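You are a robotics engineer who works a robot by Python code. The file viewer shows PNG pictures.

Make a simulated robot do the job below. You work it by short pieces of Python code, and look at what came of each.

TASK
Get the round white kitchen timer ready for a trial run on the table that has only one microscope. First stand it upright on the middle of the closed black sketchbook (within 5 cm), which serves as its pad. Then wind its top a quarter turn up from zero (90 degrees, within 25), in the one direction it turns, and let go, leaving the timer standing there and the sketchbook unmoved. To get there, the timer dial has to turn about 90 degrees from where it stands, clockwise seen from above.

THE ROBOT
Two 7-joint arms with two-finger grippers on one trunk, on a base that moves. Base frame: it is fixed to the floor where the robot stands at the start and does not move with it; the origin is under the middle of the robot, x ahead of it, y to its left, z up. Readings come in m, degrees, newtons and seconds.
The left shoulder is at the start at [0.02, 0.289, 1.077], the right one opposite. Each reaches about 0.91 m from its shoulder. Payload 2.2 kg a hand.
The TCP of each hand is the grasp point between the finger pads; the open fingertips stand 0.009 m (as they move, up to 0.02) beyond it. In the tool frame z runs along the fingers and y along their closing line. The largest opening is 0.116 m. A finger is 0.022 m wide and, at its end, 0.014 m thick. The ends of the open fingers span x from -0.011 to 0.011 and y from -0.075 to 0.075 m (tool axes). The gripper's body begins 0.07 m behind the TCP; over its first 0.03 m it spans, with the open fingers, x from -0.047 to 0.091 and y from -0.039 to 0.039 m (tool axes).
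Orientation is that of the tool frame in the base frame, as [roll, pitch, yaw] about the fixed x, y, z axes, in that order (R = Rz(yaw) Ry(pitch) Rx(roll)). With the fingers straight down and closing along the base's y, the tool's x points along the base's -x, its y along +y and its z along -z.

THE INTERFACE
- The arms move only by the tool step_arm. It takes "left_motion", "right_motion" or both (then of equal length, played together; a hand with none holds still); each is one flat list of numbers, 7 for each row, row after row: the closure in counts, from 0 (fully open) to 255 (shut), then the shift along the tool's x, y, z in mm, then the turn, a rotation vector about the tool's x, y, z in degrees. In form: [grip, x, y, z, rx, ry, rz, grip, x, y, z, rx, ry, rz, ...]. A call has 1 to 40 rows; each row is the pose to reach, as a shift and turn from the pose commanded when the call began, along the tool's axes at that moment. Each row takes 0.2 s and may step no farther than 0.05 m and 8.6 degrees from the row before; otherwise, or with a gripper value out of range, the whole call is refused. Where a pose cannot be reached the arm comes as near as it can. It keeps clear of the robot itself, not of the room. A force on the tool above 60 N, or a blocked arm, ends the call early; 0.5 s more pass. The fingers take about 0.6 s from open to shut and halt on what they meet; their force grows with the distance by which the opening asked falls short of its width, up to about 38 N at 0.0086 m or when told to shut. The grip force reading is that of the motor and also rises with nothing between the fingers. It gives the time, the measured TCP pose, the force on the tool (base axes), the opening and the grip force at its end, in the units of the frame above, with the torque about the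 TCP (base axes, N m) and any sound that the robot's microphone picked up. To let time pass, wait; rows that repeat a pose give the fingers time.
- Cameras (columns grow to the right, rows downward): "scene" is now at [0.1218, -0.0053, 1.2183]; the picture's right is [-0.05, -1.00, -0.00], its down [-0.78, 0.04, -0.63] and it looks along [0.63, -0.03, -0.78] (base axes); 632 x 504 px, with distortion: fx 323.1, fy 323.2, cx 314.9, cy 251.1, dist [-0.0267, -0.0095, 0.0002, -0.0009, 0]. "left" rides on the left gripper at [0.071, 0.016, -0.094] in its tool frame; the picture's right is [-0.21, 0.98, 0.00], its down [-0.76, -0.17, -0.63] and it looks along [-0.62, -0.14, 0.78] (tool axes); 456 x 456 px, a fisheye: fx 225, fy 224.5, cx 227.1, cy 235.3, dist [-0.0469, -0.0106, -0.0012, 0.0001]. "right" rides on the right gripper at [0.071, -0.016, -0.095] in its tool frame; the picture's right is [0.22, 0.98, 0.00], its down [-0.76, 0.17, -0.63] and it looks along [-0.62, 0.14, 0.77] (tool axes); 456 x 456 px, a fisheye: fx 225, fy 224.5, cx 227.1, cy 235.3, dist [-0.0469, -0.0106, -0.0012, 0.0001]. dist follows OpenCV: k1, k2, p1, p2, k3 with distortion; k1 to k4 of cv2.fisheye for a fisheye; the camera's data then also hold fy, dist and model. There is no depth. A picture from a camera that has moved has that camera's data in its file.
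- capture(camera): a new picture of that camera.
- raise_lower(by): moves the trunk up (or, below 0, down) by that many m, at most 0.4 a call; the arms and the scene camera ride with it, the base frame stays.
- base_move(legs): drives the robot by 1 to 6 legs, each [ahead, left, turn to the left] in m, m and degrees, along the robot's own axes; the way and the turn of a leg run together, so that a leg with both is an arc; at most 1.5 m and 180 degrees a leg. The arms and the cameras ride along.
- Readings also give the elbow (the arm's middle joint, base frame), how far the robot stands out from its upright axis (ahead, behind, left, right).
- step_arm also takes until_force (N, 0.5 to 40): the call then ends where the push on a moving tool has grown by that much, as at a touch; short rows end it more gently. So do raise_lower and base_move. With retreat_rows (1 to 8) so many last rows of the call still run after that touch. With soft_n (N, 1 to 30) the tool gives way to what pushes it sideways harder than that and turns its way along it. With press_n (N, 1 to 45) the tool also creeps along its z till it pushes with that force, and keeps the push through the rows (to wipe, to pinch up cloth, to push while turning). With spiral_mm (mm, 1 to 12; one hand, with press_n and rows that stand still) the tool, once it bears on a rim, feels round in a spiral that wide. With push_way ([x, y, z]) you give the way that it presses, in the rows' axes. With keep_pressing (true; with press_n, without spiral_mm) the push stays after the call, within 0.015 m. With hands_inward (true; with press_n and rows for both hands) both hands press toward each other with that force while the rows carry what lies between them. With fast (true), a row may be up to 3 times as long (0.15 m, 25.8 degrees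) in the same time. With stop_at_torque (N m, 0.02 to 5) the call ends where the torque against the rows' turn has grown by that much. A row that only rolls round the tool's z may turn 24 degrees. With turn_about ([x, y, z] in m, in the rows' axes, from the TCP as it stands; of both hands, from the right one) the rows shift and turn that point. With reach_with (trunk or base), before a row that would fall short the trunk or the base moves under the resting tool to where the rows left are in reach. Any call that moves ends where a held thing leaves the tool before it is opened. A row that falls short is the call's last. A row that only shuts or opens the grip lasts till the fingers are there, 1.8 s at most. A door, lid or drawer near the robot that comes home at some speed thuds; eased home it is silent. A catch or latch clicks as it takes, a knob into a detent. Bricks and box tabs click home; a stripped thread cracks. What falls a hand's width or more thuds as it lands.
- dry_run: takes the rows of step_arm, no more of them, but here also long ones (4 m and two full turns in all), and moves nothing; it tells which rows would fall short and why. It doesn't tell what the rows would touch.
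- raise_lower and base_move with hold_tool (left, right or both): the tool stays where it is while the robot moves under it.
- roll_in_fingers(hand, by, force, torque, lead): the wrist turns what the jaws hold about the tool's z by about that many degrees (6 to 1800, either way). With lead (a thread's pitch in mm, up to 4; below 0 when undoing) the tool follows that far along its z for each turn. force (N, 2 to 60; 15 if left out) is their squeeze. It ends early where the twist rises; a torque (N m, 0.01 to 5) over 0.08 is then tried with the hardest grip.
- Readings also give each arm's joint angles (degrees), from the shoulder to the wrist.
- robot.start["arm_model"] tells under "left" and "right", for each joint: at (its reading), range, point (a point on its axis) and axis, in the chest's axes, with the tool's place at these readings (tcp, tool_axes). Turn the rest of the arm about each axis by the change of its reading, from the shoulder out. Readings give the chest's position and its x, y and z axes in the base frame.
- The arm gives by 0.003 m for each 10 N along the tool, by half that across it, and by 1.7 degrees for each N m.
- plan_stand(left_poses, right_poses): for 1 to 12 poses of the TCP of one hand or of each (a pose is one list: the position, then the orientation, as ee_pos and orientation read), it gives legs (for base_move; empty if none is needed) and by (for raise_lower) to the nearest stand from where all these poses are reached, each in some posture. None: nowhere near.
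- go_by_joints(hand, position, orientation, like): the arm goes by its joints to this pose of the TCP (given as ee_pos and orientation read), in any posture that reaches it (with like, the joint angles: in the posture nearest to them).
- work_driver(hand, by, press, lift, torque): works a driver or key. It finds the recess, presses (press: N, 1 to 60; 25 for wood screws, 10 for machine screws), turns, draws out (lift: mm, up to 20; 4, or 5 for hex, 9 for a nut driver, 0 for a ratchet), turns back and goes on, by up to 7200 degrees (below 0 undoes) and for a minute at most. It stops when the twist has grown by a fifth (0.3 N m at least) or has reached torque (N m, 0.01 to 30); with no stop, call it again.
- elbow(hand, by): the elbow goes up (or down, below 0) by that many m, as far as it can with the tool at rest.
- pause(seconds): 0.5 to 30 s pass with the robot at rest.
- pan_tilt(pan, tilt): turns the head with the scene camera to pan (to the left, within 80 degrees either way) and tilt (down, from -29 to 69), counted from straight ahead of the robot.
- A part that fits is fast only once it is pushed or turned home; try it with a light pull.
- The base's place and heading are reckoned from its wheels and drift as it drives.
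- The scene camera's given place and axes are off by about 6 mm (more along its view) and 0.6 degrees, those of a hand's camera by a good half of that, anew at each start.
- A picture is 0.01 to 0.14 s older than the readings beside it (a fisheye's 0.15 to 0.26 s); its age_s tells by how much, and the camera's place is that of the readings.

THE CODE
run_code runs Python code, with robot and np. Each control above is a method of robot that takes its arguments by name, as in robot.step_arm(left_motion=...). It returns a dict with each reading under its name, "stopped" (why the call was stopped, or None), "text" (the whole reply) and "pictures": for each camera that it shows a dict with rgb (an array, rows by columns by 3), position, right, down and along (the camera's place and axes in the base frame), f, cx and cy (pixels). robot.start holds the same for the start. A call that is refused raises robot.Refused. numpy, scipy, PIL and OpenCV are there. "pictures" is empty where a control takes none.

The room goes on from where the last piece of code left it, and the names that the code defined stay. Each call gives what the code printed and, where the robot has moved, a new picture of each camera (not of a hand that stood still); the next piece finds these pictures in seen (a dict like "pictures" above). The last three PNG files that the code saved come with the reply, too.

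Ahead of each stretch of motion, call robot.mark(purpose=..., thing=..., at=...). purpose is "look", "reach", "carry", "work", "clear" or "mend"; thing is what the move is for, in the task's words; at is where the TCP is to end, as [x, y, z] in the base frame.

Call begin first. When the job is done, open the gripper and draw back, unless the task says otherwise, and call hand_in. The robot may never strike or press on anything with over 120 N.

Request:
begin()

```text
The code runs in /workdir/runs/start0.
time_s: 0.0
left_ee_pos: [0.4484, 0.1518, 0.9816]
left_orientation: [179.9, 0.1, 180.0]
left_contact_force: [-0.1, 0.9, 0.5]
left_wrist_torque: [-0.04, -0.02, 0.02]
left_grip_width: 0.1144
left_grip_force: 0.1
left_joint angles: [154.9, -1.6, 20.9, 108.4, -10.0, -47.8, 26.4]
left_elbow: [0.2015, 0.2666, 1.3926]
right_ee_pos: [0.3416, -0.2108, 1.0736]
right_orientation: [180.0, -0.2, -180.0]
right_contact_force: [-0.4, 0.2, 0.2]
right_wrist_torque: [0.0, 0.0, 0.03]
right_grip_width: 0.1144
right_grip_force: 0.0
right_joint angles: [170.0, 24.2, 32.6, 123.7, -29.0, -63.9, 45.1]
right_elbow: [0.1074, -0.4234, 1.4074]
trunk travel left (down, up): [-0.22, 0.27]
robot x, y, heading: [-0.0031, -0.0006, 0.0]
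stands out: [0.506, 0.274, 0.348, 0.501]
chest position: [0.0035, -0.0015, 1.0765]
chest axes: [[1.0, 0.0, -0.003], [0.0, 1.0, 0.0009], [0.003, -0.0009, 1.0]]
head pan, tilt: [-3.0, 50.9]
at 0 s; pictures: scene, right, left
```

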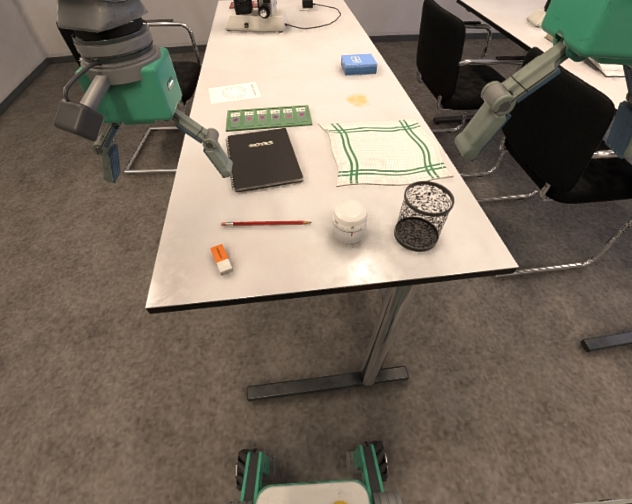

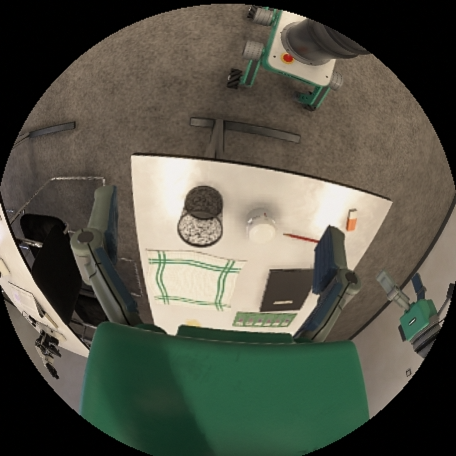

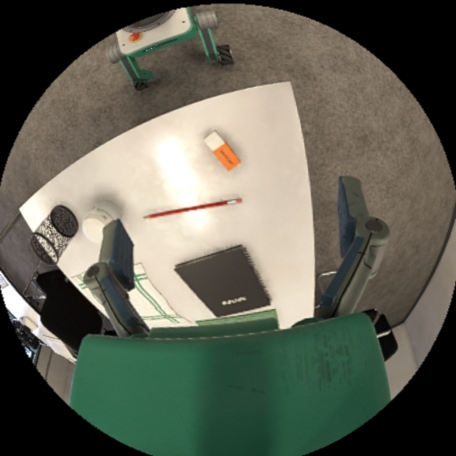

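```python
from PIL import Image
import cv2
print(robot.start.keys())
P=robot.start['pictures']
for k,v in P.items():
    print(k,{a:(b if a!='rgb' else b.shape) for a,b in v.items()})
print(robot.start['arm_model'])
def crop(p,box,s,name):
    im=Image.fromarray(p['rgb']).crop(box); im=im.resize((im.width*s,im.height*s),Image.BICUBIC); im.save(name)
crop(P['scene'],(200,90,480,290),4,'a.png')
crop(P['scene'],(315,185,385,255),12,'b.png')
crop(P['right'],(160,170,340,330),6,'c.png')
```

```text
dict_keys(['stopped', 'text', 'time_s', 'left_ee_pos', 'left_orientation', 'left_contact_force', 'left_wrist_torque', 'left_grip_width', 'left_grip_force', 'left_joint angles', 'left_elbow', 'right_ee_pos', 'right_orientation', 'right_contact_force', 'right_wrist_torque', 'right_grip_width', 'right_grip_force', 'right_joint angles', 'right_elbow', 'trunk travel left (down, up)', 'robot x, y, heading', 'stands out', 'chest position', 'chest axes', 'head pan, tilt', 'pictures', 'arm_model'])
scene {'position': array([ 0.1218, -0.0053,  1.2183]), 'right': array([-5.210e-02, -9.986e-01, -8.000e-04]), 'down': array([-0.7764,  0.041 , -0.6289]), 'along': array([ 0.6281, -0.0322, -0.7775]), 'f': 323.1, 'cx': 314.9, 'cy': 251.1, 'fy': 323.2, 'dist': array([-0.0267, -0.0095,  0.0002, -0.0009,  0.    ]), 'model': 'radial', 'age_s': 0.038, 'rgb': (504, 632, 3)}
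right {'position': array([ 0.2717, -0.2271,  1.1683]), 'right': array([-2.162e-01,  9.764e-01,  9.000e-04]), 'down': array([0.7573, 0.1671, 0.6314]), 'along': array([ 0.6163,  0.1372, -0.7755]), 'f': 225.0, 'cx': 227.1, 'cy': 235.3, 'fy': 224.5, 'dist': array([-0.0469, -0.0106, -0.0012,  0.0001]), 'model': 'fisheye', 'age_s': 0.209, 'rgb': (456, 456, 3)}
left {'position': array([0.3791, 0.1673, 1.0754]), 'right': array([0.2152, 0.9766, 0.001 ]), 'down': array([ 0.7561, -0.1672,  0.6327]), 'along': array([ 0.618 , -0.1354, -0.7745]), 'f': 225.0, 'cx': 227.1, 'cy': 235.3, 'fy': 224.5, 'dist': array([-0.0469, -0.0106, -0.0012,  0.0001]), 'model': 'fisheye', 'age_s': 0.195, 'rgb': (456, 456, 3)}
{'left': {'at': [154.89, -1.57, 20.88, 108.37, -9.99, -47.82, 26.39], 'range': [[-66.0, 170.0], [-23.0, 147.0], [-147.0, 147.0], [2.0, 144.0], [-164.0, 164.0], [-115.0, 115.0], [-172.0, 172.0]], 'point': [[0.0167, 0.2166, 0.0009], [0.0167, 0.2896, 0.0008], [0.0627, 0.2867, 0.0998], [0.1965, 0.2687, 0.3182], [0.289, 0.2289, 0.2694], [0.4415, 0.1535, 0.1168], [0.4418, 0.1534, 0.0618]], 'axis': [[0.0, -1.0, 0.0009], [-0.9068, 0.0004, 0.4215], [-0.4214, 0.0267, -0.9065], [0.3341, 0.9338, -0.1278], [-0.6673, 0.3301, 0.6676], [-0.4445, -0.8958, -0.0013], [-0.0052, 0.0011, 1.0]], 'slides': [False, False, False, False, False, False, False], 'tcp': [0.4426, 0.1532, -0.0908], 'tool_axes': [[-1.0, 0.0, -0.0052], [0.0, 1.0, -0.0011], [0.0052, -0.0011, -1.0]]}, 'right': {'at': [169.97, 24.2, 32.62, 123.68, -28.96, -63.87, 45.11], 'range': [[-66.0, 170.0], [-23.0, 147.0], [-147.0, 147.0], [2.0, 144.0], [-164.0, 164.0], [-115.0, 115.0], [-172.0, 172.0]], 'point': [[0.0167, -0.2146, 0.0013], [0.0167, -0.2876, 0.0013], [0.0338, -0.3323, 0.0995], [0.1007, -0.4211, 0.3309], [0.1881, -0.3548, 0.3085], [0.3333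, -0.2095, 0.2085], [0.3336, -0.2095, 0.1535]], 'axis': [[0.0, -1.0, 0.0009], [0.9852, -0.0002, -0.1712], [0.1562, -0.4091, 0.899], [-0.4721, 0.7686, 0.4317], [0.6354, 0.6361, -0.4377], [0.7089, -0.7053, 0.0042], [0.005, -0.0009, -1.0]], 'slides': [False, False, False, False, False, False, False], 'tcp': [0.3344, -0.2097, 0.0009], 'tool_axes': [[-1.0, -0.0007, -0.005], [-0.0007, 1.0, -0.0009], [0.005, -0.0009, -1.0]]}}
at 0 s; pictures: a.png, b.png, c.png
```

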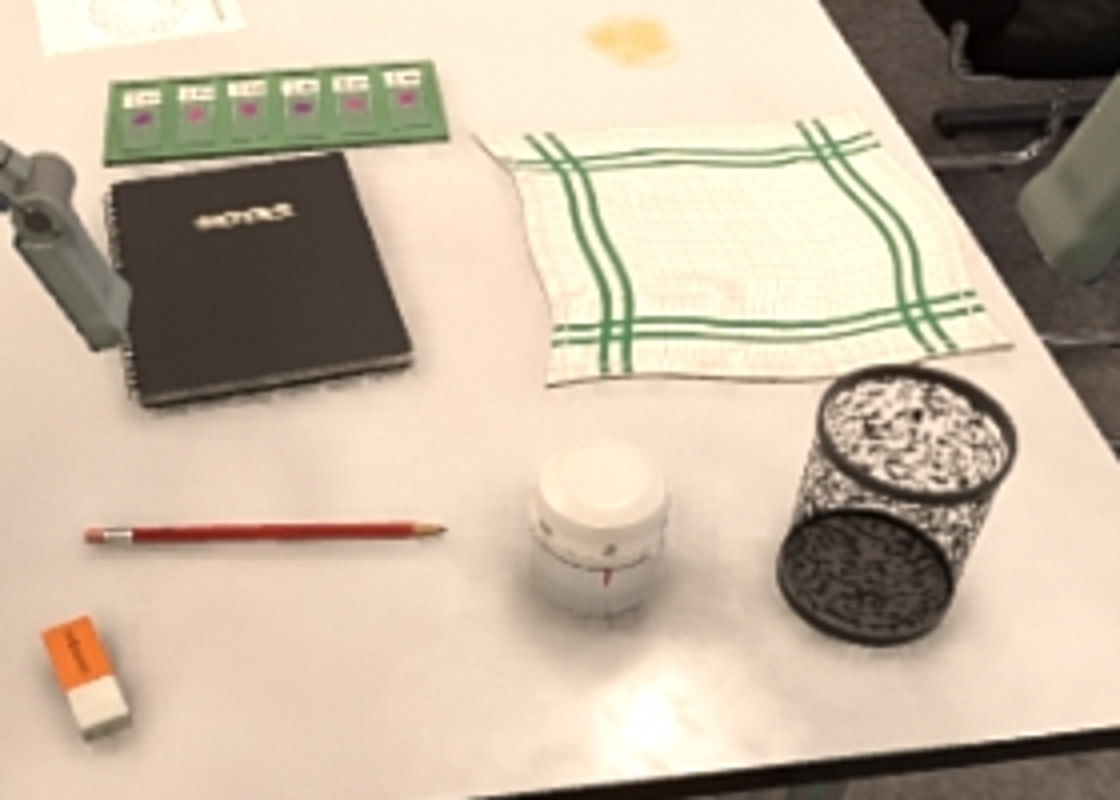

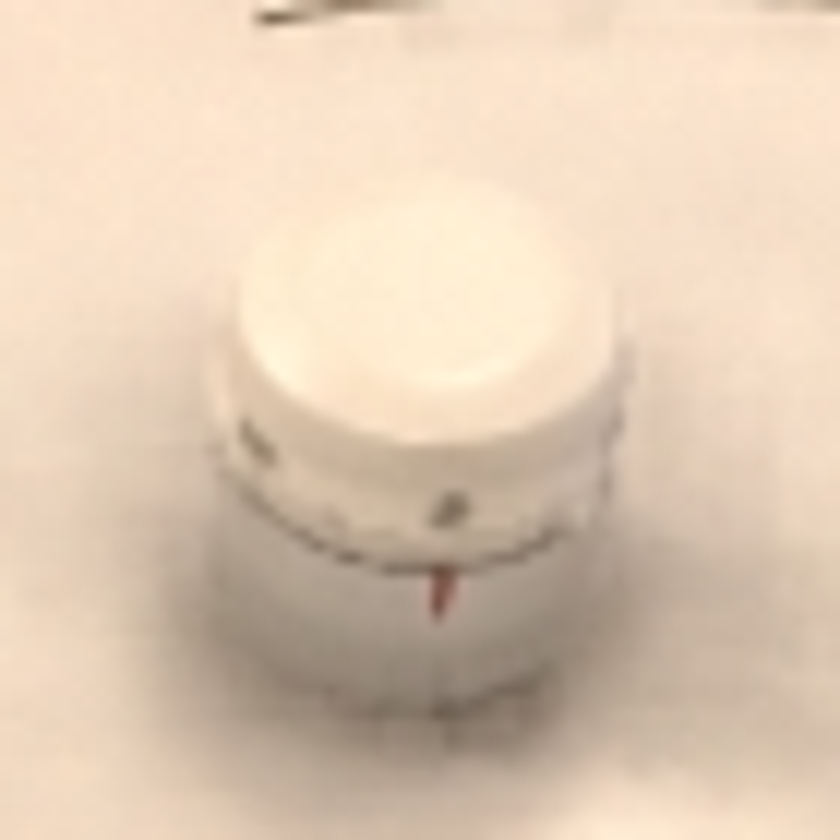

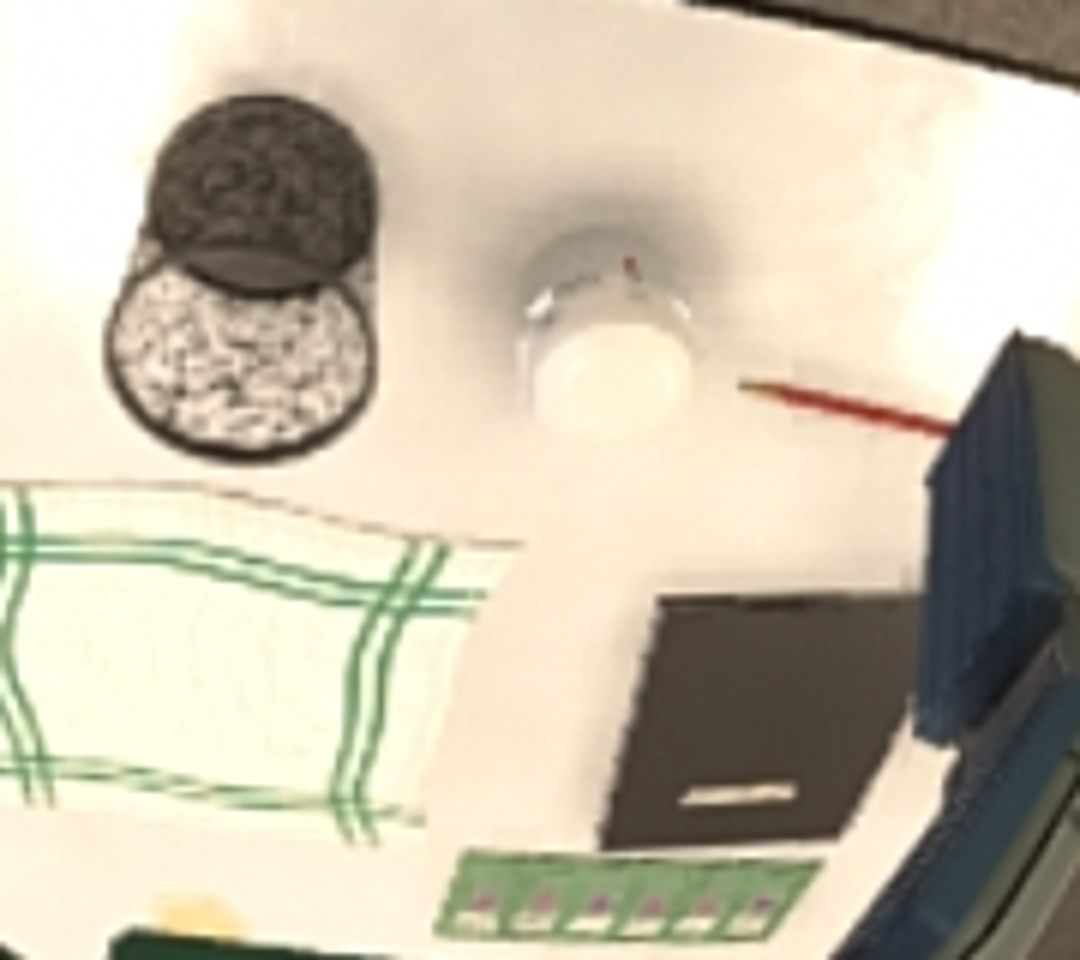

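```python
def ray(p,u,v):
    K=np.array([[p['f'],0,p['cx']],[0,p['fy'],p['cy']],[0,0,1.]])
    pt=np.array([[[u,v]]],float)
    if p['model']=='fisheye':
        x,y=cv2.fisheye.undistortPoints(pt,K,np.array(p['dist'],float))[0,0]
    else:
        x,y=cv2.undistortPoints(pt,K,np.array(p['dist'],float))[0,0]
    d=x*np.array(p['right'])+y*np.array(p['down'])+np.array(p['along'])
    return np.array(p['position']),d/np.linalg.norm(d)
def proj(p,X):
    X=np.atleast_2d(X).astype(float)-p['position']
    C=np.stack([X@p['right'],X@p['down'],X@p['along']],1)
    K=np.array([[p['f'],0,p['cx']],[0,p['fy'],p['cy']],[0,0,1.]])
    if p['model']=='fisheye':
        r=np.hypot(C[:,0],C[:,1]);th=np.arctan2(r,C[:,2]);k=p['dist']
        td=th*(1+k[0]*th**2+k[1]*th**4+k[2]*th**6+k[3]*th**8)
        return np.stack([p['cx']+p['f']*td*C[:,0]/r,p['cy']+p['fy']*td*C[:,1]/r],1)
    return cv2.projectPoints(C,np.zeros(3),np.zeros(3),K,np.array(p['dist'],float))[0][:,0]
def tri(rs):
    A=np.zeros((3,3));b=np.zeros(3)
    for o,d in rs:
        M=np.eye(3)-np.outer(d,d);A+=M;b+=M@o
    X=np.linalg.solve(A,b)
    return X,[float(np.linalg.norm(np.cross(X-o,d))) for o,d in rs]
def onz(p,u,v,z):
    o,d=ray(p,u,v);return o+d*(z-o[2])/d[2]
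np.set_printoptions(precision=4,suppress=True)
crop(P['left'],(60,110,290,340),5,'a.png')
crop(P['scene'],(180,0,632,110),3,'b.png')
crop(P['right'],(230,180,400,340),6,'c.png')
```

```text
at 0 s; pictures: a.png, b.png, c.png
```

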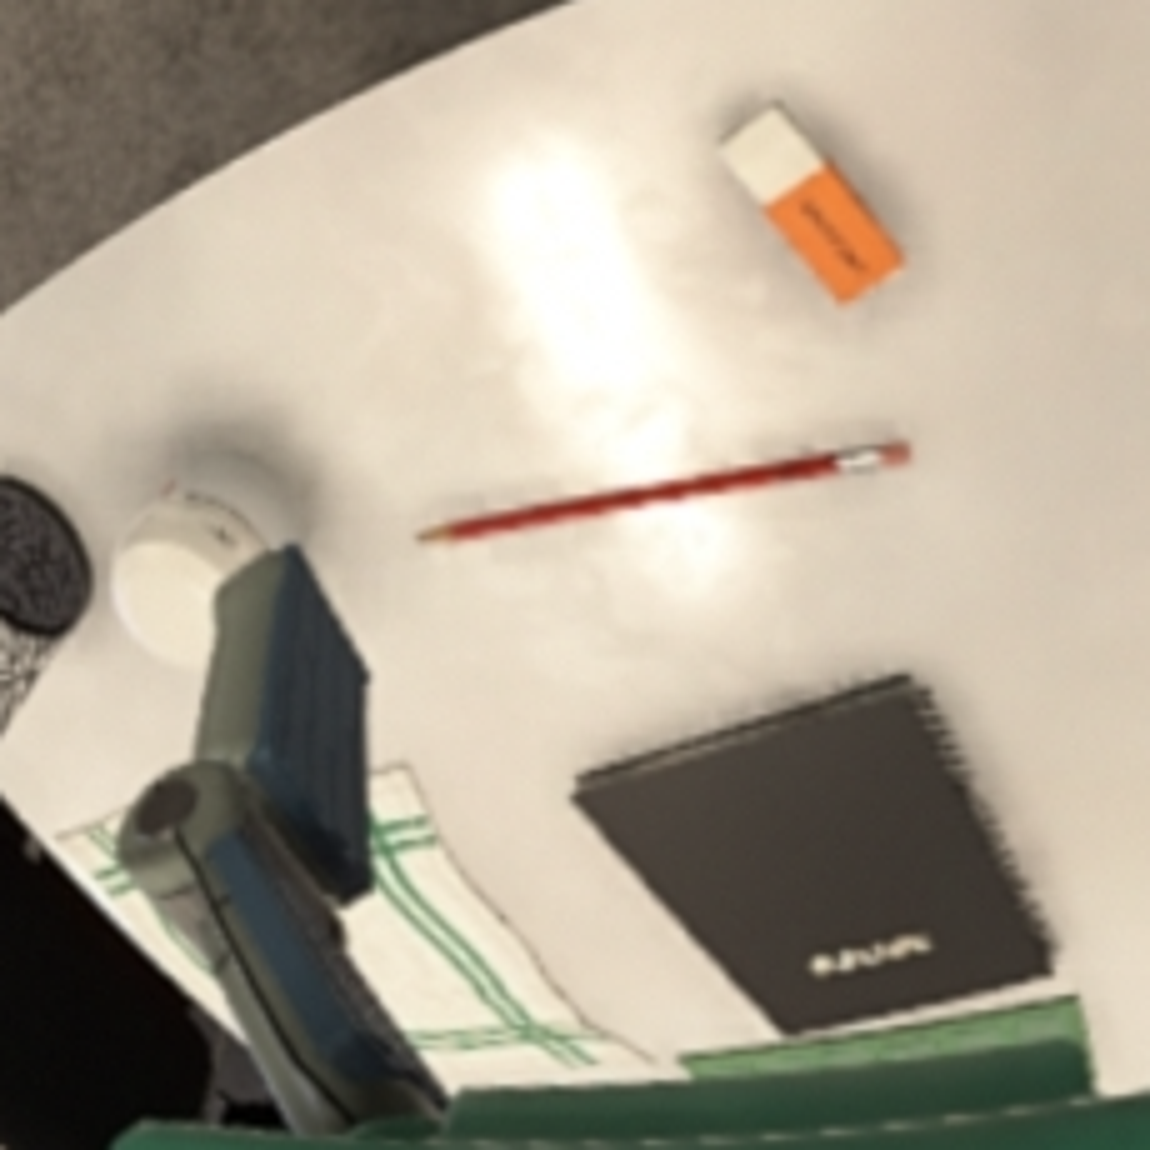

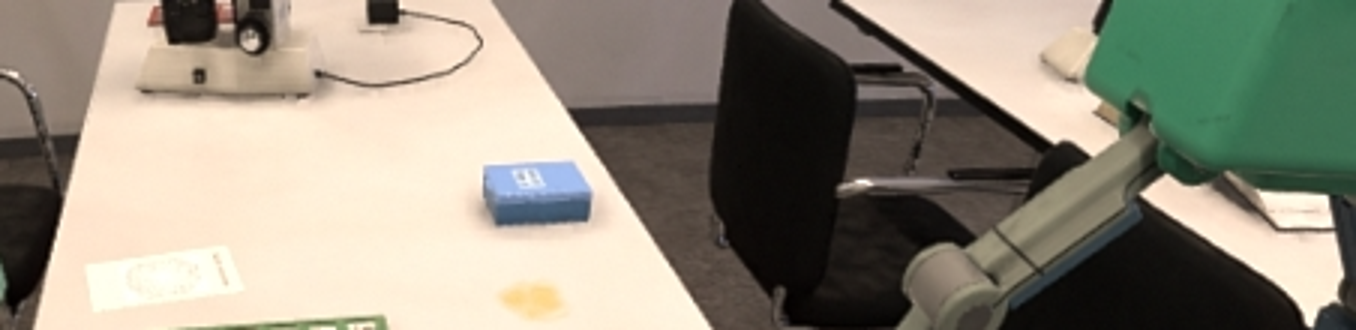

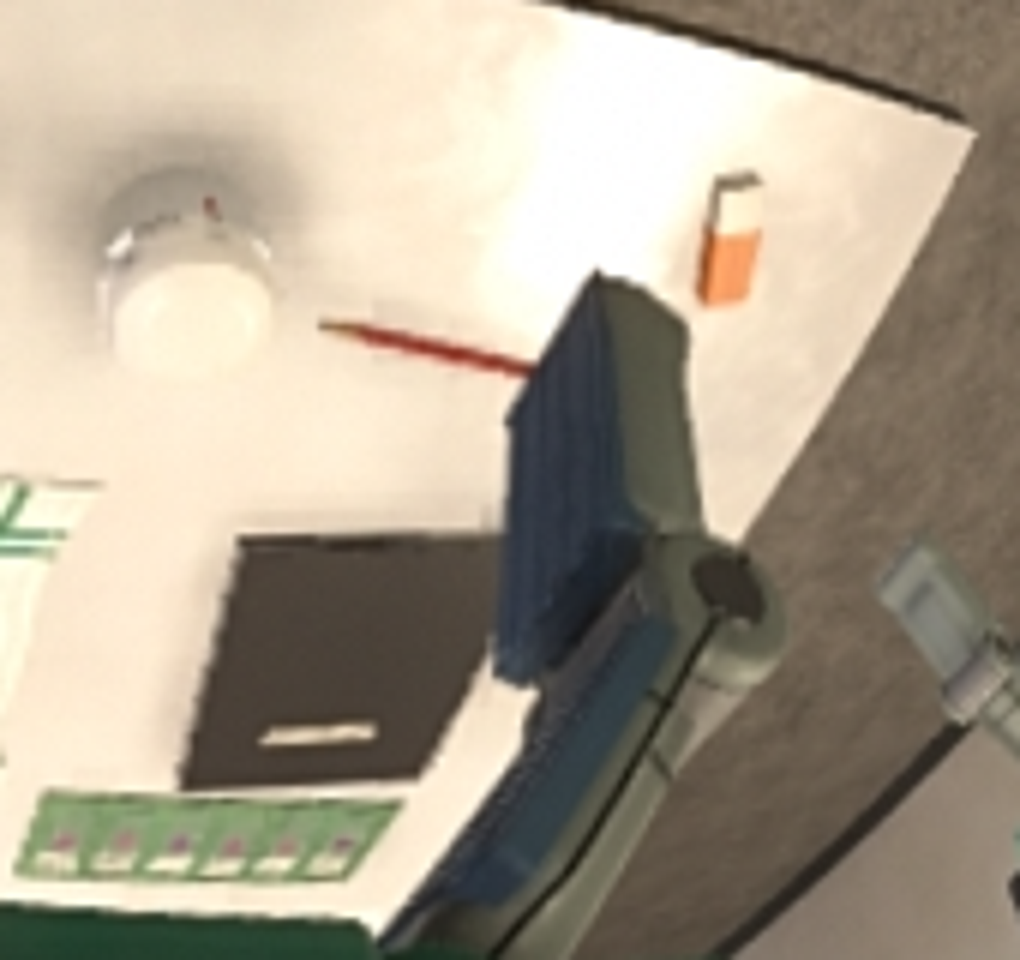

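```python
S=lambda X,Y:ray(P['scene'],200+X/4-.5,90+Y/4-.5)
L=lambda X,Y:ray(P['left'],60+X/5-.5,110+Y/5-.5)
R_=lambda X,Y:ray(P['right'],230+X/6-.5,180+Y/6-.5)
S12=lambda X,Y:ray(P['scene'],315+X/12-.5,185+Y/12-.5)
for n,rs in dict(tip=[S(446,530),L(416,539),R_(318,326)],pend=[S(85,537),L(910,451)],
  bk_nr=[S(411,352),L(571,797),R_(238,549)],bk_fr=[S(343,152),L(787,1037),R_(180,790)],bk_fl=[S(112,184),L(1052,972),R_(420,778)],bk_nl=[S(141,394),L(912,686)],
  mark=[S12(441,585),L(170,488),R_(210,207)],corner=[ray(P['scene'],146,307.5),ray(P['left'],290,82),R_(977,133)],
  cornerR=[ray(P['scene'],518,267),ray(P['right'],131,154.5)],
  cloth=[S(547,385),L(409,764),R_(105,484)],top=[S12(432,290),R_(190,322)]).items():
    print(n,*tri(rs))
```

```text
tip [ 0.5601 -0.0247  0.7625] [0.005057606691610692, 0.003944495953297901, 0.0036628243788122965]
pend [0.5542 0.1513 0.7761] [0.0007117226404466354, 0.0007117226404467376]
bk_nr [ 0.6913 -0.0128  0.767 ] [0.006555751580507416, 0.002682506812225078, 0.004243362381443981]
bk_fr [0.8964 0.0273 0.769 ] [0.00503684235515244, 0.0018721688881340728, 0.003686360814999028]
bk_fl [0.8716 0.1732 0.7659] [0.005643969615815236, 0.002683000549436075, 0.003181305358616811]
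bk_nl [0.6482 0.1344 0.7811] [0.002606827840407082, 0.00260682784040706]
mark [ 0.5009 -0.0938  0.7896] [0.005469225216313543, 0.004155973245898227, 0.0038328502136078233]
corner [0.3896 0.2536 0.7565] [0.002175448930226723, 0.0037478099635070744, 0.0032876827152823643]
cornerR [ 0.438  -0.3886  0.7547] [0.0026843660342184676, 0.0026843660342184194]
cloth [ 0.6668 -0.0837  0.7609] [0.004951976961116002, 0.0027008305805632984, 0.0028958641991327664]
top [ 0.542  -0.0934  0.8091] [0.004758045426228811, 0.004758045426228638]
at 0 s; pictures: none, as the robot has not moved
```

```python
ps=P['scene']
for n,(u,v,z) in dict(footL=(248,400,0.0),footR=(409,378,0.0),footLt=(248,394,0.03),leg=(369,385,0.03),wheelL=(250,449,0.1),wheelR=(372,441,0.1),cupb=(416,233,0.757),cupt=(429,198,0.855),foot2=(583,348,0.0),chair=(497,275,0.01)).items():
    print(n,onz(ps,u,v,z))
print(tri([ray(ps,372,442),ray(P['right'],232,87),ray(P['left'],141,88)]))
from scipy.spatial.transform import Rotation as Rot
def down(yaw): return [180,0,((180+yaw+180)%360)-180]
poses=[[0.535,-0.092,0.80]+down(45),[0.535,-0.092,0.9]+down(45),[0.775,0.08,0.87]+down(45),[0.775,0.08,0.81]+down(45),[0.775,0.08,0.81]+down(-50)]
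print(robot.plan_stand(left_poses=poses)['text'])
print(robot.plan_stand(right_poses=poses)['text'])
```

```text
footL [0.4395 0.2167 0.    ]
footR [ 0.4847 -0.3723  0.    ]
footLt [0.4517 0.2127 0.03  ]
leg [ 0.4598 -0.215   0.03  ]
wheelL [0.2725 0.1824 0.1   ]
wheelR [ 0.2745 -0.1867  0.1   ]
cupb [ 0.529  -0.2216  0.757 ]
cupt [ 0.5196 -0.2175  0.855 ]
foot2 [ 0.5523 -1.101   0.    ]
chair [ 0.9133 -0.8818  0.01  ]
(array([ 0.273 , -0.1973,  0.0731]), [0.007090585271929867, 0.005197772176720409, 0.003437588579477603])
legs: [[0.075, 0.0, 0.0], [0.0, 0.0, -30.0]]
by: 0.0
legs: [[0.0, 0.0, 60.0]]
by: 0.0
at 0 s; pictures: scene
```

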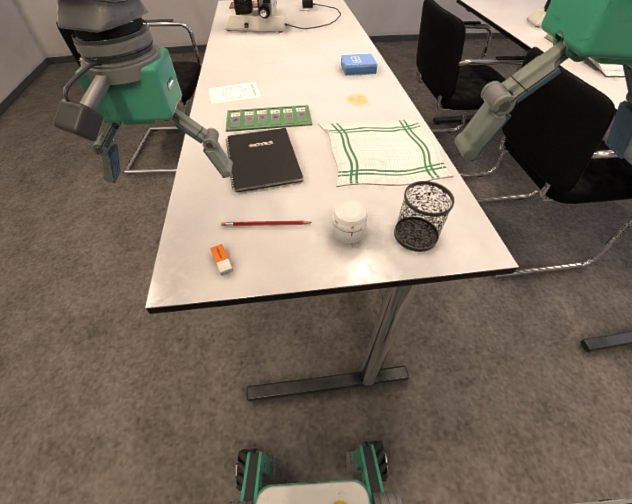

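```python
robot.mark(purpose="reach",thing="round white kitchen timer",at=[0.568,0.052,0.982])
r=robot.base_move(legs=[[0.12,-0.10,0]])
print(r['text'])
```

```text
time_s: 2.0
left_ee_pos: [0.5711, 0.0543, 0.9809]
left_orientation: [179.8, 0.0, -179.9]
left_contact_force: [-0.4, 0.6, -0.1]
left_wrist_torque: [0.01, 0.03, -0.01]
left_grip_width: 0.1144
left_grip_force: 0.1
left_joint angles: [154.8, -1.6, 20.9, 108.3, -10.0, -47.9, 26.4]
left_elbow: [0.3209, 0.1701, 1.3942]
right_ee_pos: [0.4628, -0.3106, 1.0733]
right_orientation: [179.9, -0.2, -179.9]
right_contact_force: [0.0, 0.2, 1.0]
right_wrist_torque: [-0.01, 0.01, 0.01]
right_grip_width: 0.1144
right_grip_force: 0.1
right_joint angles: [170.0, 24.3, 32.6, 123.7, -28.9, -63.9, 45.0]
right_elbow: [0.2286, -0.5208, 1.4064]
trunk travel left (down, up): [-0.22, 0.27]
robot x, y, heading: [0.1215, -0.0964, 0.4]
stands out: [0.506, 0.292, 0.347, 0.503]
chest position: [0.125, -0.0995, 1.0758]
chest axes: [[1.0, 0.0014, -0.0029], [-0.0014, 1.0, 0.0015], [0.0029, -0.0015, 1.0]]
head pan, tilt: [-3.0, 50.8]
at 2 s; pictures: scene, right, left
```

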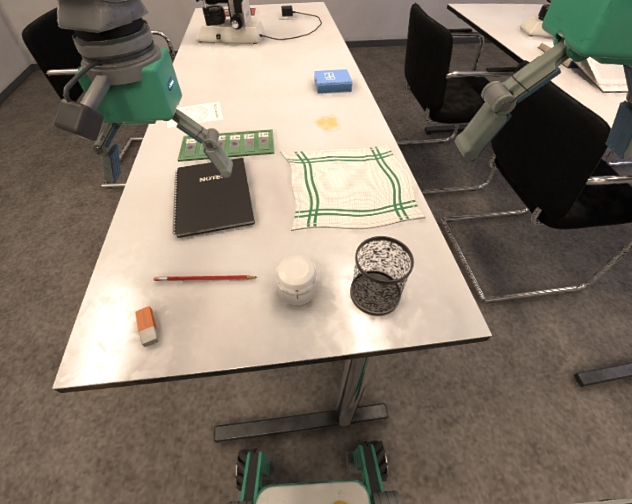

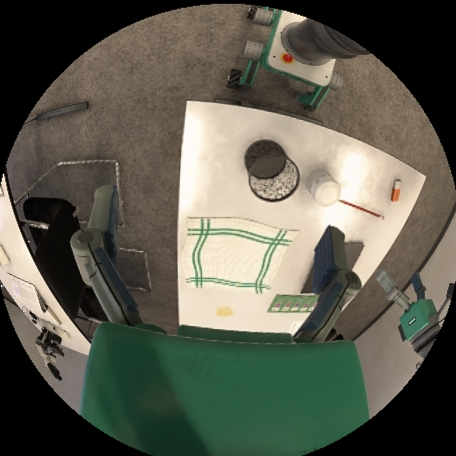

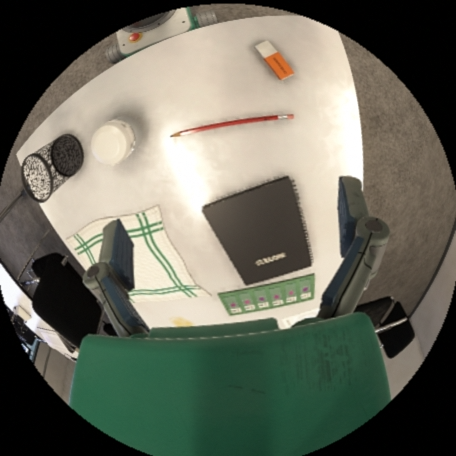

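```python
Q=dict(seen)
crop(Q['scene'],(130,140,350,360),5,'a.png')
crop(Q['left'],(80,90,330,300),5,'b.png')
crop(Q['right'],(270,140,440,290),6,'c.png')
```

```text
at 2 s; pictures: a.png, b.png, c.png
```

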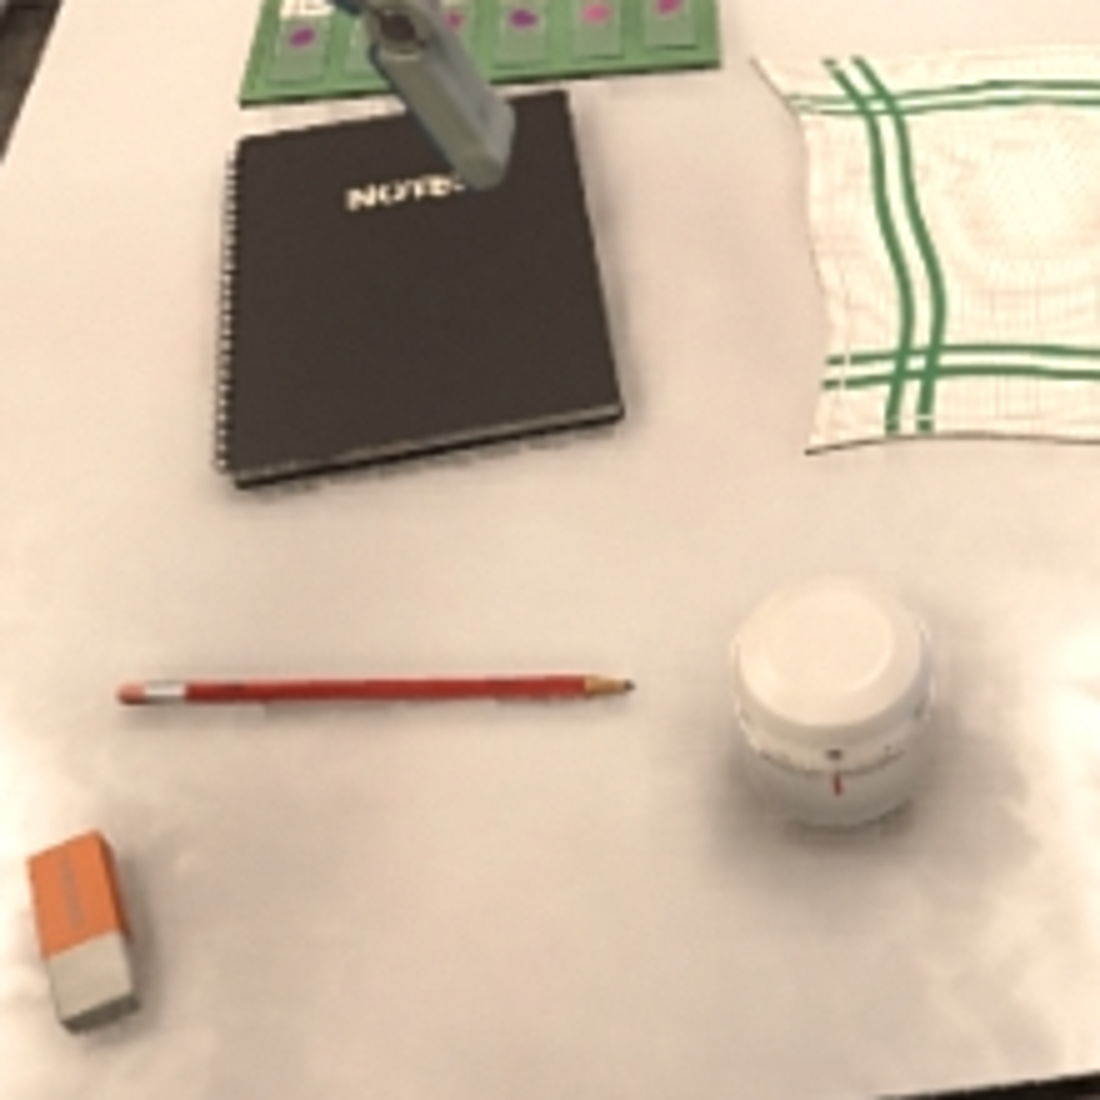

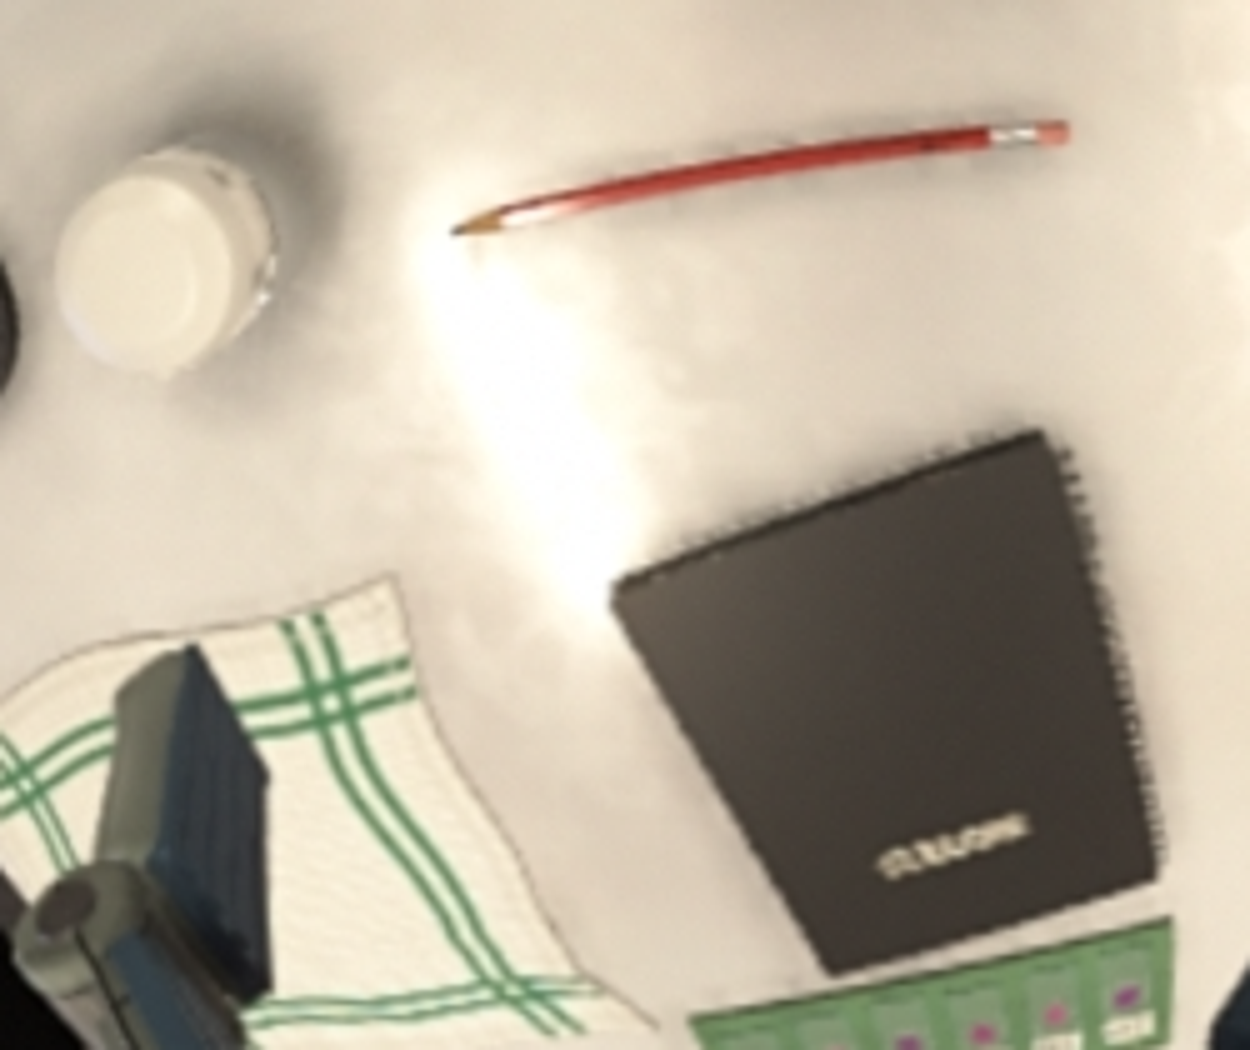

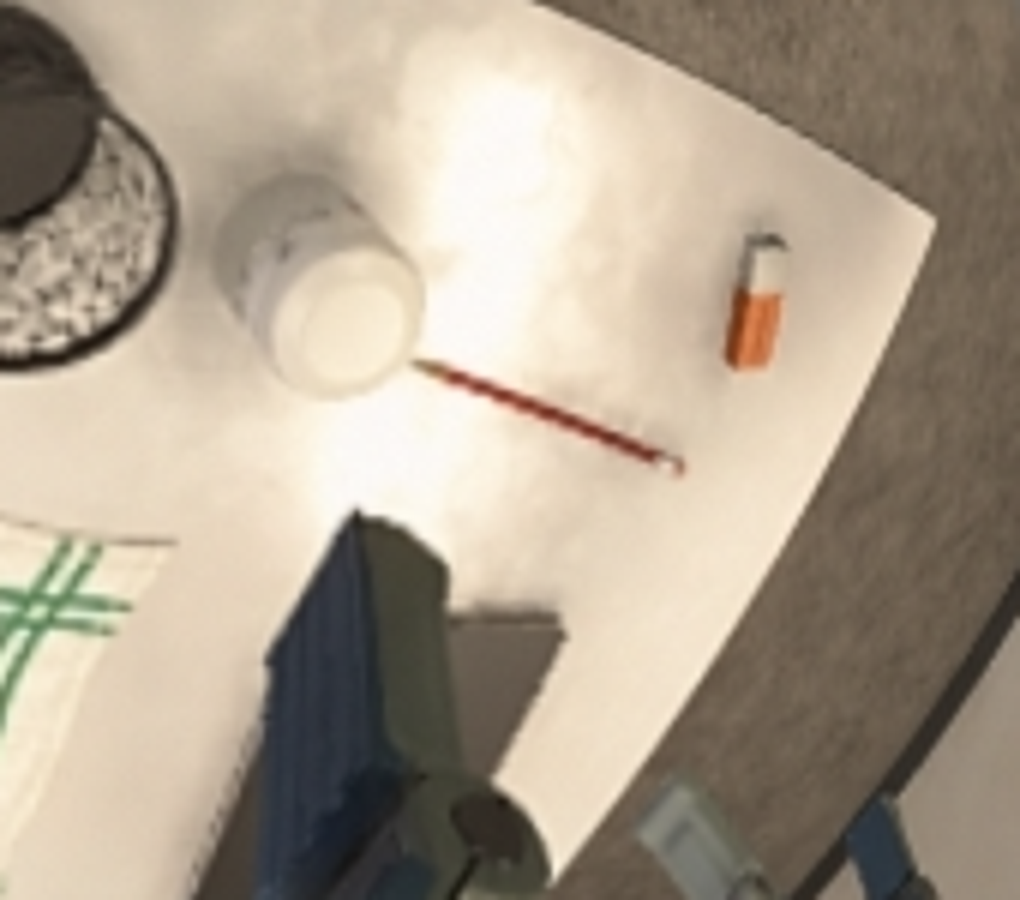

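```python
def avg(cam,n=6):
    ims=[robot.capture(camera=cam)['pictures'][cam] for i in range(n)]
    p=dict(ims[-1]);p['rgb']=np.mean([i['rgb'].astype(float) for i in ims],0).round().astype(np.uint8);return p
def crop2(p,box,s,name,lo=90,hi=255,pts=None):
    a=np.clip((p['rgb'].astype(float)-lo)/(hi-lo),0,1)**1.3*255
    im=Image.fromarray(a.astype(np.uint8)).crop(box); im=im.resize((im.width*s,im.height*s),Image.BICUBIC)
    a=np.array(im)
    if pts is not None:
        for u,v in proj(p,pts): cv2.circle(a,(int((u+.5-box[0])*s),int((v+.5-box[1])*s)),2,(0,0,255),-1)
    Image.fromarray(a).save(name)
QA={c:avg(c) for c in Q}
crop2(QA['scene'],(262,245,332,315),12,'a.png')
crop2(QA['left'],(80,108,150,178),12,'b.png')
crop2(QA['right'],(290,152,360,222),12,'c.png')
```

```text
at 2 s; pictures: a.png, b.png, c.png
```

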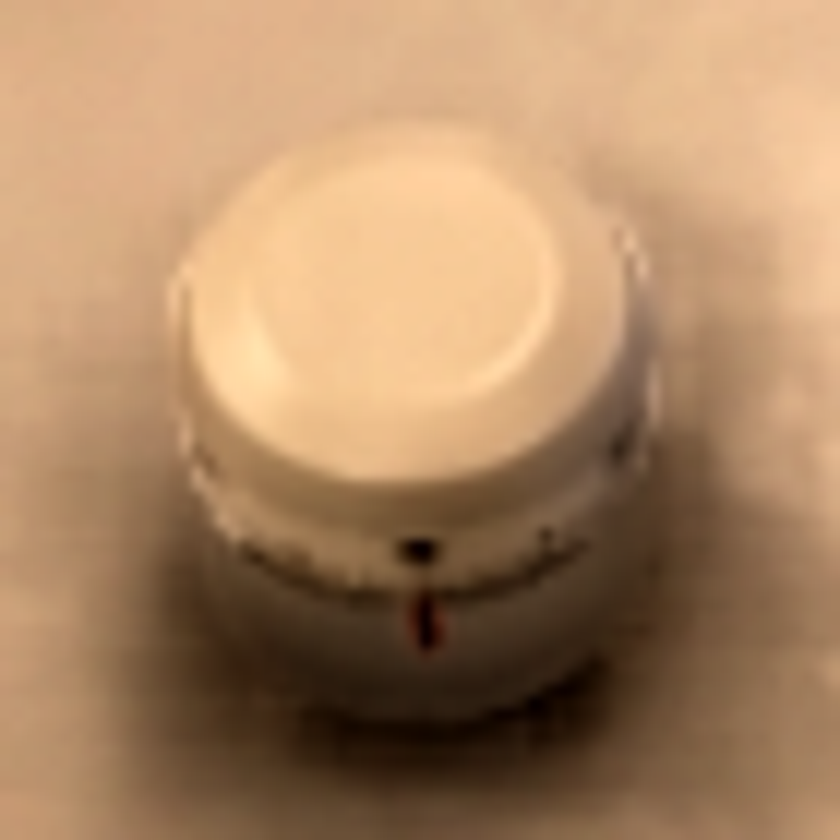

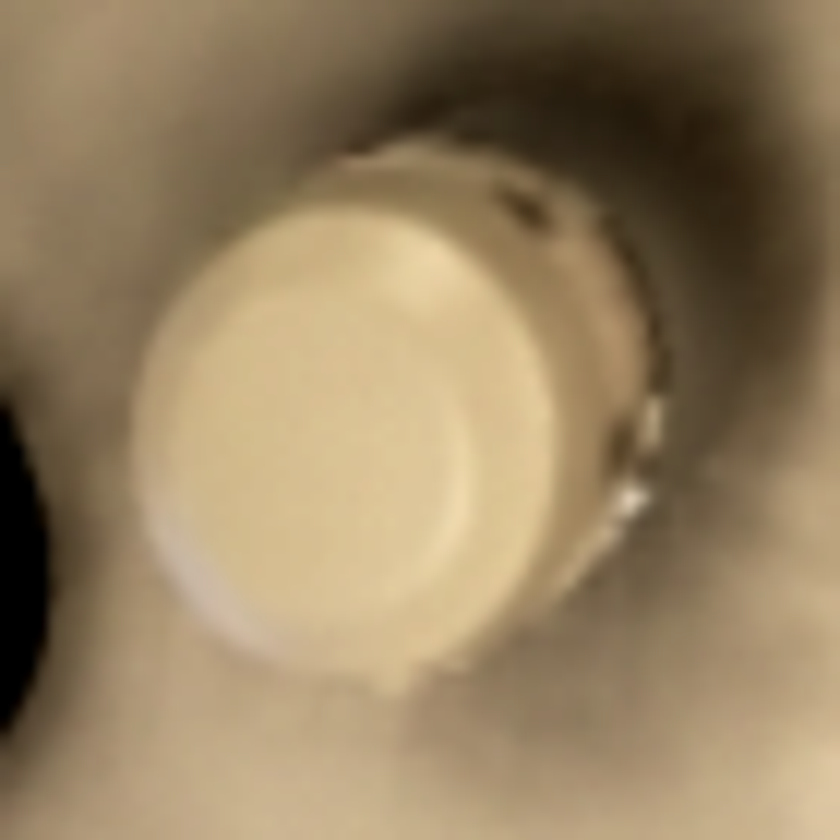

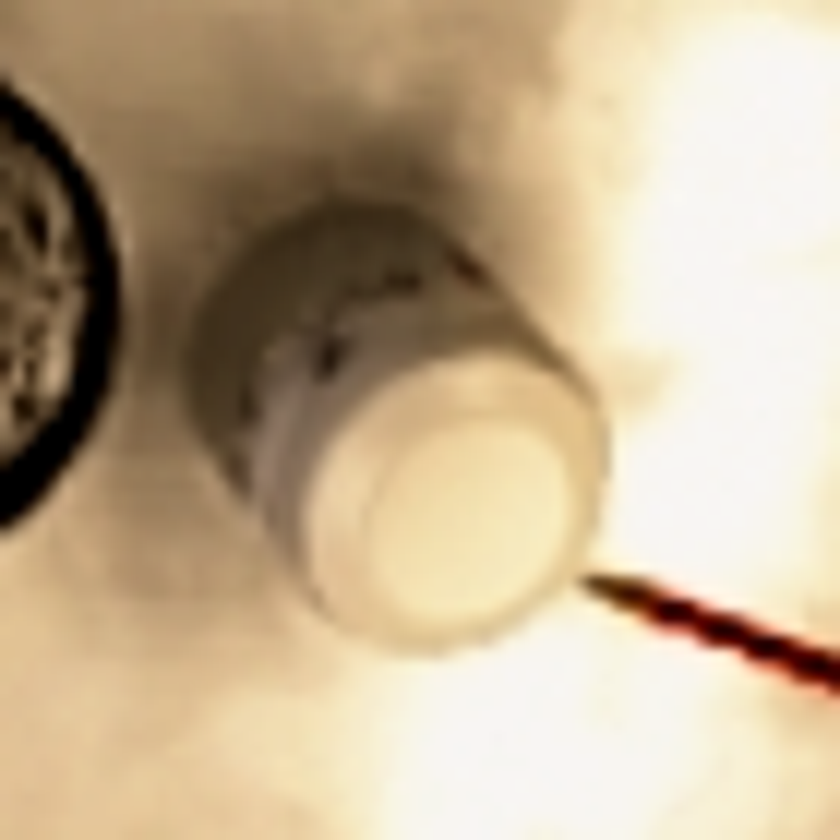

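```python
from scipy.optimize import least_squares
def px(b,s): return lambda X,Y:(b[0]+X/s-.5,b[1]+Y/s-.5)
s0=px((200,90),4);l0=px((60,110),5);r0=px((230,180),6);s0t=px((315,185),12)
s1=px((130,140),5);l1=px((80,90),5);r1=px((270,140),6);s1t=px((262,245),12);l1t=px((80,108),12);r1t=px((290,152),12)
views={'s0':('scene',P['scene'],0),'l0':('left',P['left'],0),'r0':('right',P['right'],0),'s1':('scene',Q['scene'],1),'l1':('left',Q['left'],1),'r1':('right',Q['right'],1)}
obs=dict(tip=dict(s0=s0(446,530),l0=l0(416,539),r0=r0(318,326),s1=s1(636,686),l1=l1(451,234),r1=r1t(580,580)),
 pend=dict(s0=s0(85,537),l0=l0(910,451),s1=s1(118,693),l1=l1(1070,131),r1=r1(686,468)),
 nr=dict(s0=s0(411,352),l0=l0(571,797),r0=r0(238,549),s1=s1(623,400),l1=l1(610,601)),
 fr=dict(s0=s0(343,152),l0=l0(787,1037),r0=r0(180,790),s1=s1(567,90),l1=l1(830,977)),
 fl=dict(s0=s0(112,184),l0=l0(1052,972),r0=r0(420,778),s1=s1(240,139),l1=l1(1157,879)),
 nl=dict(s0=s0(141,394),l0=l0(912,686),s1=s1(232,471),l1=l1(1048,440)),
 mark=dict(s0=s0t(441,590),l0=l0(170,488),r0=r0(210,207),s1=s1t(426,620),r1=r1t(464,266)),
 corner=dict(s0=(146,307.5),l0=(290,82),r0=r0(977,133),s1=(53,388),r1=r1(937,219)),
 cornerR=dict(s0=(518,267),r0=(131,154.5),s1=(491.5,336),r1=(186.5,100.5)),
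 cloth=dict(s0=s0(547,385),l0=l0(409,764),r0=r0(105,484),s1=s1(806,452),l1=l1(394,572),r1=r1(178,542)),
 cloth2=dict(s0=s0(471,134),l0=l0(655,1062),s1=s1(751,57),l1=l1(658,1028)))
circ=dict(sh=dict(s1=[s1t(*q) for q in [(192,320),(215,392),(290,458),(400,482),(510,458),(590,395),(626,300),(420,120),(300,150)]],
   l1=[l1t(*q) for q in [(340,205),(430,228),(510,305),(555,440),(535,550),(470,635),(270,655),(165,545),(133,430),(175,310),(250,238)]],
   r1=[r1t(*q) for q in [(480,350),(400,375),(330,445),(302,530),(340,625),(420,655),(520,625),(590,540),(610,450),(565,378)]],
   s0=[s0t(*q) for q in [(238,300),(285,388),(420,442),(540,415),(612,330)]]),
 top=dict(s1=[s1t(*q) for q in [(560,280),(520,365),(410,410),(250,290),(410,155),(510,185)]],l1=[l1t(*q) for q in [(472,470),(440,570),(420,335),(310,285)]],r1=[r1t(*q) for q in [(370,530),(410,450),(490,418),(572,490),(450,620)]]),
 seam=dict(s1=[s1t(*q) for q in [(245,550),(300,582),(370,598),(480,592),(570,552)]],l1=[l1t(*q) for q in [(600,220),(645,295),(660,370)]],r1=[r1t(*q) for q in [(405,278),(350,292),(248,405),(238,470)]],s0=[s0t(*q) for q in [(230,480),(290,532),(370,566),(500,555),(555,530)]]),
 bot=dict(s1=[s1t(*q) for q in [(330,712),(420,727),(520,708),(590,665)]],r1=[r1t(*q) for q in [(370,198),(280,225),(205,300),(188,370)]],s0=[s0t(*q) for q in [(320,695),(410,714),(520,690)]]))
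cams=['scene','left','right']
def fix(p,c,x,stand=1):
    i=cams.index(c);B=np.stack([p['right'],p['down'],p['along']],1)
    pos=p['position']+B@x[6*i:6*i+3];B=B@Rot.from_rotvec(x[6*i+3:6*i+6]).as_matrix()
    if stand==0:
        Z=Rot.from_rotvec([0,0,x[20]]).as_matrix();pos=Z@pos+[x[18],x[19],0];B=Z@B
    q=dict(p);q.update(position=pos,right=B[:,0],down=B[:,1],along=B[:,2]);return q
def solve():
    names=list(obs);cn=list(circ);n=21+3*len(names)
    x0=np.r_[np.zeros(21),np.concatenate([tri([ray(views[v][1],*uv) for v,uv in obs[k].items()])[0] for k in names]),0.535,-0.092,np.array([[0.028,0.81],[0.02,0.815],[0.032,0.79],[0.03,0.757]]).ravel()]
    def res(x):
        V={k:fix(p,c,x,s) for k,(c,p,s) in views.items()};o=[]
        o+=list(x[:21]/np.r_[.004,.004,.007,[.007]*3,([.0022,.0022,.004]+[.004]*3)*2,.005,.005,.007])
        for j,k in enumerate(names):
            for v,uv in obs[k].items(): o+=list((proj(V[v],x[21+3*j:24+3*j])[0]-uv)/0.6)
        for j,k in enumerate(cn):
            rr,z=x[n+2+2*j:n+4+2*j]
            for v,l in circ[k].items():
                for uv in l: o.append((np.linalg.norm(onz(V[v],*uv,z)[:2]-x[n:n+2])-rr)/0.001)
        return np.array(o)
    so=least_squares(res,x0,loss='soft_l1',x_scale=0.01);x=so.x
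    print('rms',np.sqrt(np.mean(so.fun**2)),x[:18].reshape(3,6),x[18:21])
    pts={k:x[21+3*j:24+3*j] for j,k in enumerate(names)}
    for k in pts: print(k,pts[k])
    print('centre',x[n:n+2],dict(zip(cn,x[n+2:].reshape(-1,2))))
    return x,pts,x[n:n+2]
xs,pts,C=solve()
BK=np.mean([pts[k] for k in('nr','fr','fl','nl')],0);print('book',BK)
```

```text
rms 0.5192386751989719 [[ 0.0064  0.0011  0.0001 -0.0028 -0.0013  0.0016]
 [ 0.0001  0.0022  0.0048  0.     -0.0013 -0.0014]
 [ 0.0023 -0.001  -0.0027 -0.0024  0.0001 -0.0022]] [-0.002   0.0005  0.0001]
tip [ 0.5575 -0.0253  0.7628]
pend [0.5617 0.1505 0.7643]
nr [ 0.6869 -0.0129  0.7689]
fr [0.8893 0.0265 0.7714]
fl [0.86   0.1704 0.7719]
nl [0.6583 0.1324 0.7679]
mark [ 0.4992 -0.0941  0.7884]
corner [0.3878 0.2529 0.7551]
cornerR [ 0.4319 -0.3872  0.7576]
cloth [ 0.6635 -0.0836  0.7611]
cloth2 [ 0.9169 -0.0584  0.7664]
centre [ 0.5297 -0.0936] {'sh': array([0.0277, 0.8176]), 'top': array([0.0192, 0.8219]), 'seam': array([0.0311, 0.7947]), 'bot': array([0.0298, 0.7601])}
book [0.7736 0.0791 0.77  ]
at 2 s; pictures: none, as the robot has not moved
```

```python
def pose(r,h='left'): return np.array(r[h+'_ee_pos']),Rot.from_euler('xyz',r[h+'_orientation'],degrees=True)
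def Rd(yaw): return Rot.from_euler('xyz',down(yaw),degrees=True)
def mkrows(p0,R0,traj):
    o=[]
    for g,p,R in traj: o+=[float(g)]+list(R0.inv().apply(np.array(p)-p0)*1000)+list((R0.inv()*R).as_rotvec(degrees=True))
    return [float(a) for a in o]
def bez(ps,t):
    ps=[np.array(p,float) for p in ps]
    while len(ps)>1: ps=[a+(b-a)*t for a,b in zip(ps,ps[1:])]
    return ps[0]
def curve(ps,R0,R1,g0,g1,n):
    dv=(R0.inv()*R1).as_rotvec();o=[]
    for i in range(1,n+1):
        t=i/n;s=t*t*(3-2*t);o.append((round(g0+(g1-g0)*s),bez(ps,s),R0*Rot.from_rotvec(dv*s)))
    return o
def show(r,h='left'): print(r['stopped'],'|',r['time_s'],*[f"{k}={r[h+'_'+k]}" for k in('ee_pos','orientation','contact_force','wrist_torque','grip_width','grip_force','joint angles')])
p0,R0=pose(r)
d=robot.dry_run(left_motion=mkrows(p0,R0,[(0,[*C,0.87],Rd(45)),(0,[*C,0.817],Rd(45)),(0,[*C,0.87],Rd(45)),(0,[*BK[:2],0.87],Rd(45)),(0,[*BK[:2],0.825],Rd(45)),(0,[*BK[:2],0.825],Rd(-55))]))
print(d['text'])
tr=curve([p0,[*C,0.95],[*C,0.865]],R0,Rd(45),0,45,11)
print(robot.dry_run(left_motion=mkrows(p0,R0,tr))['text'])
```

```text
every row is in reach
every row is in reach
at 2 s; pictures: scene
```

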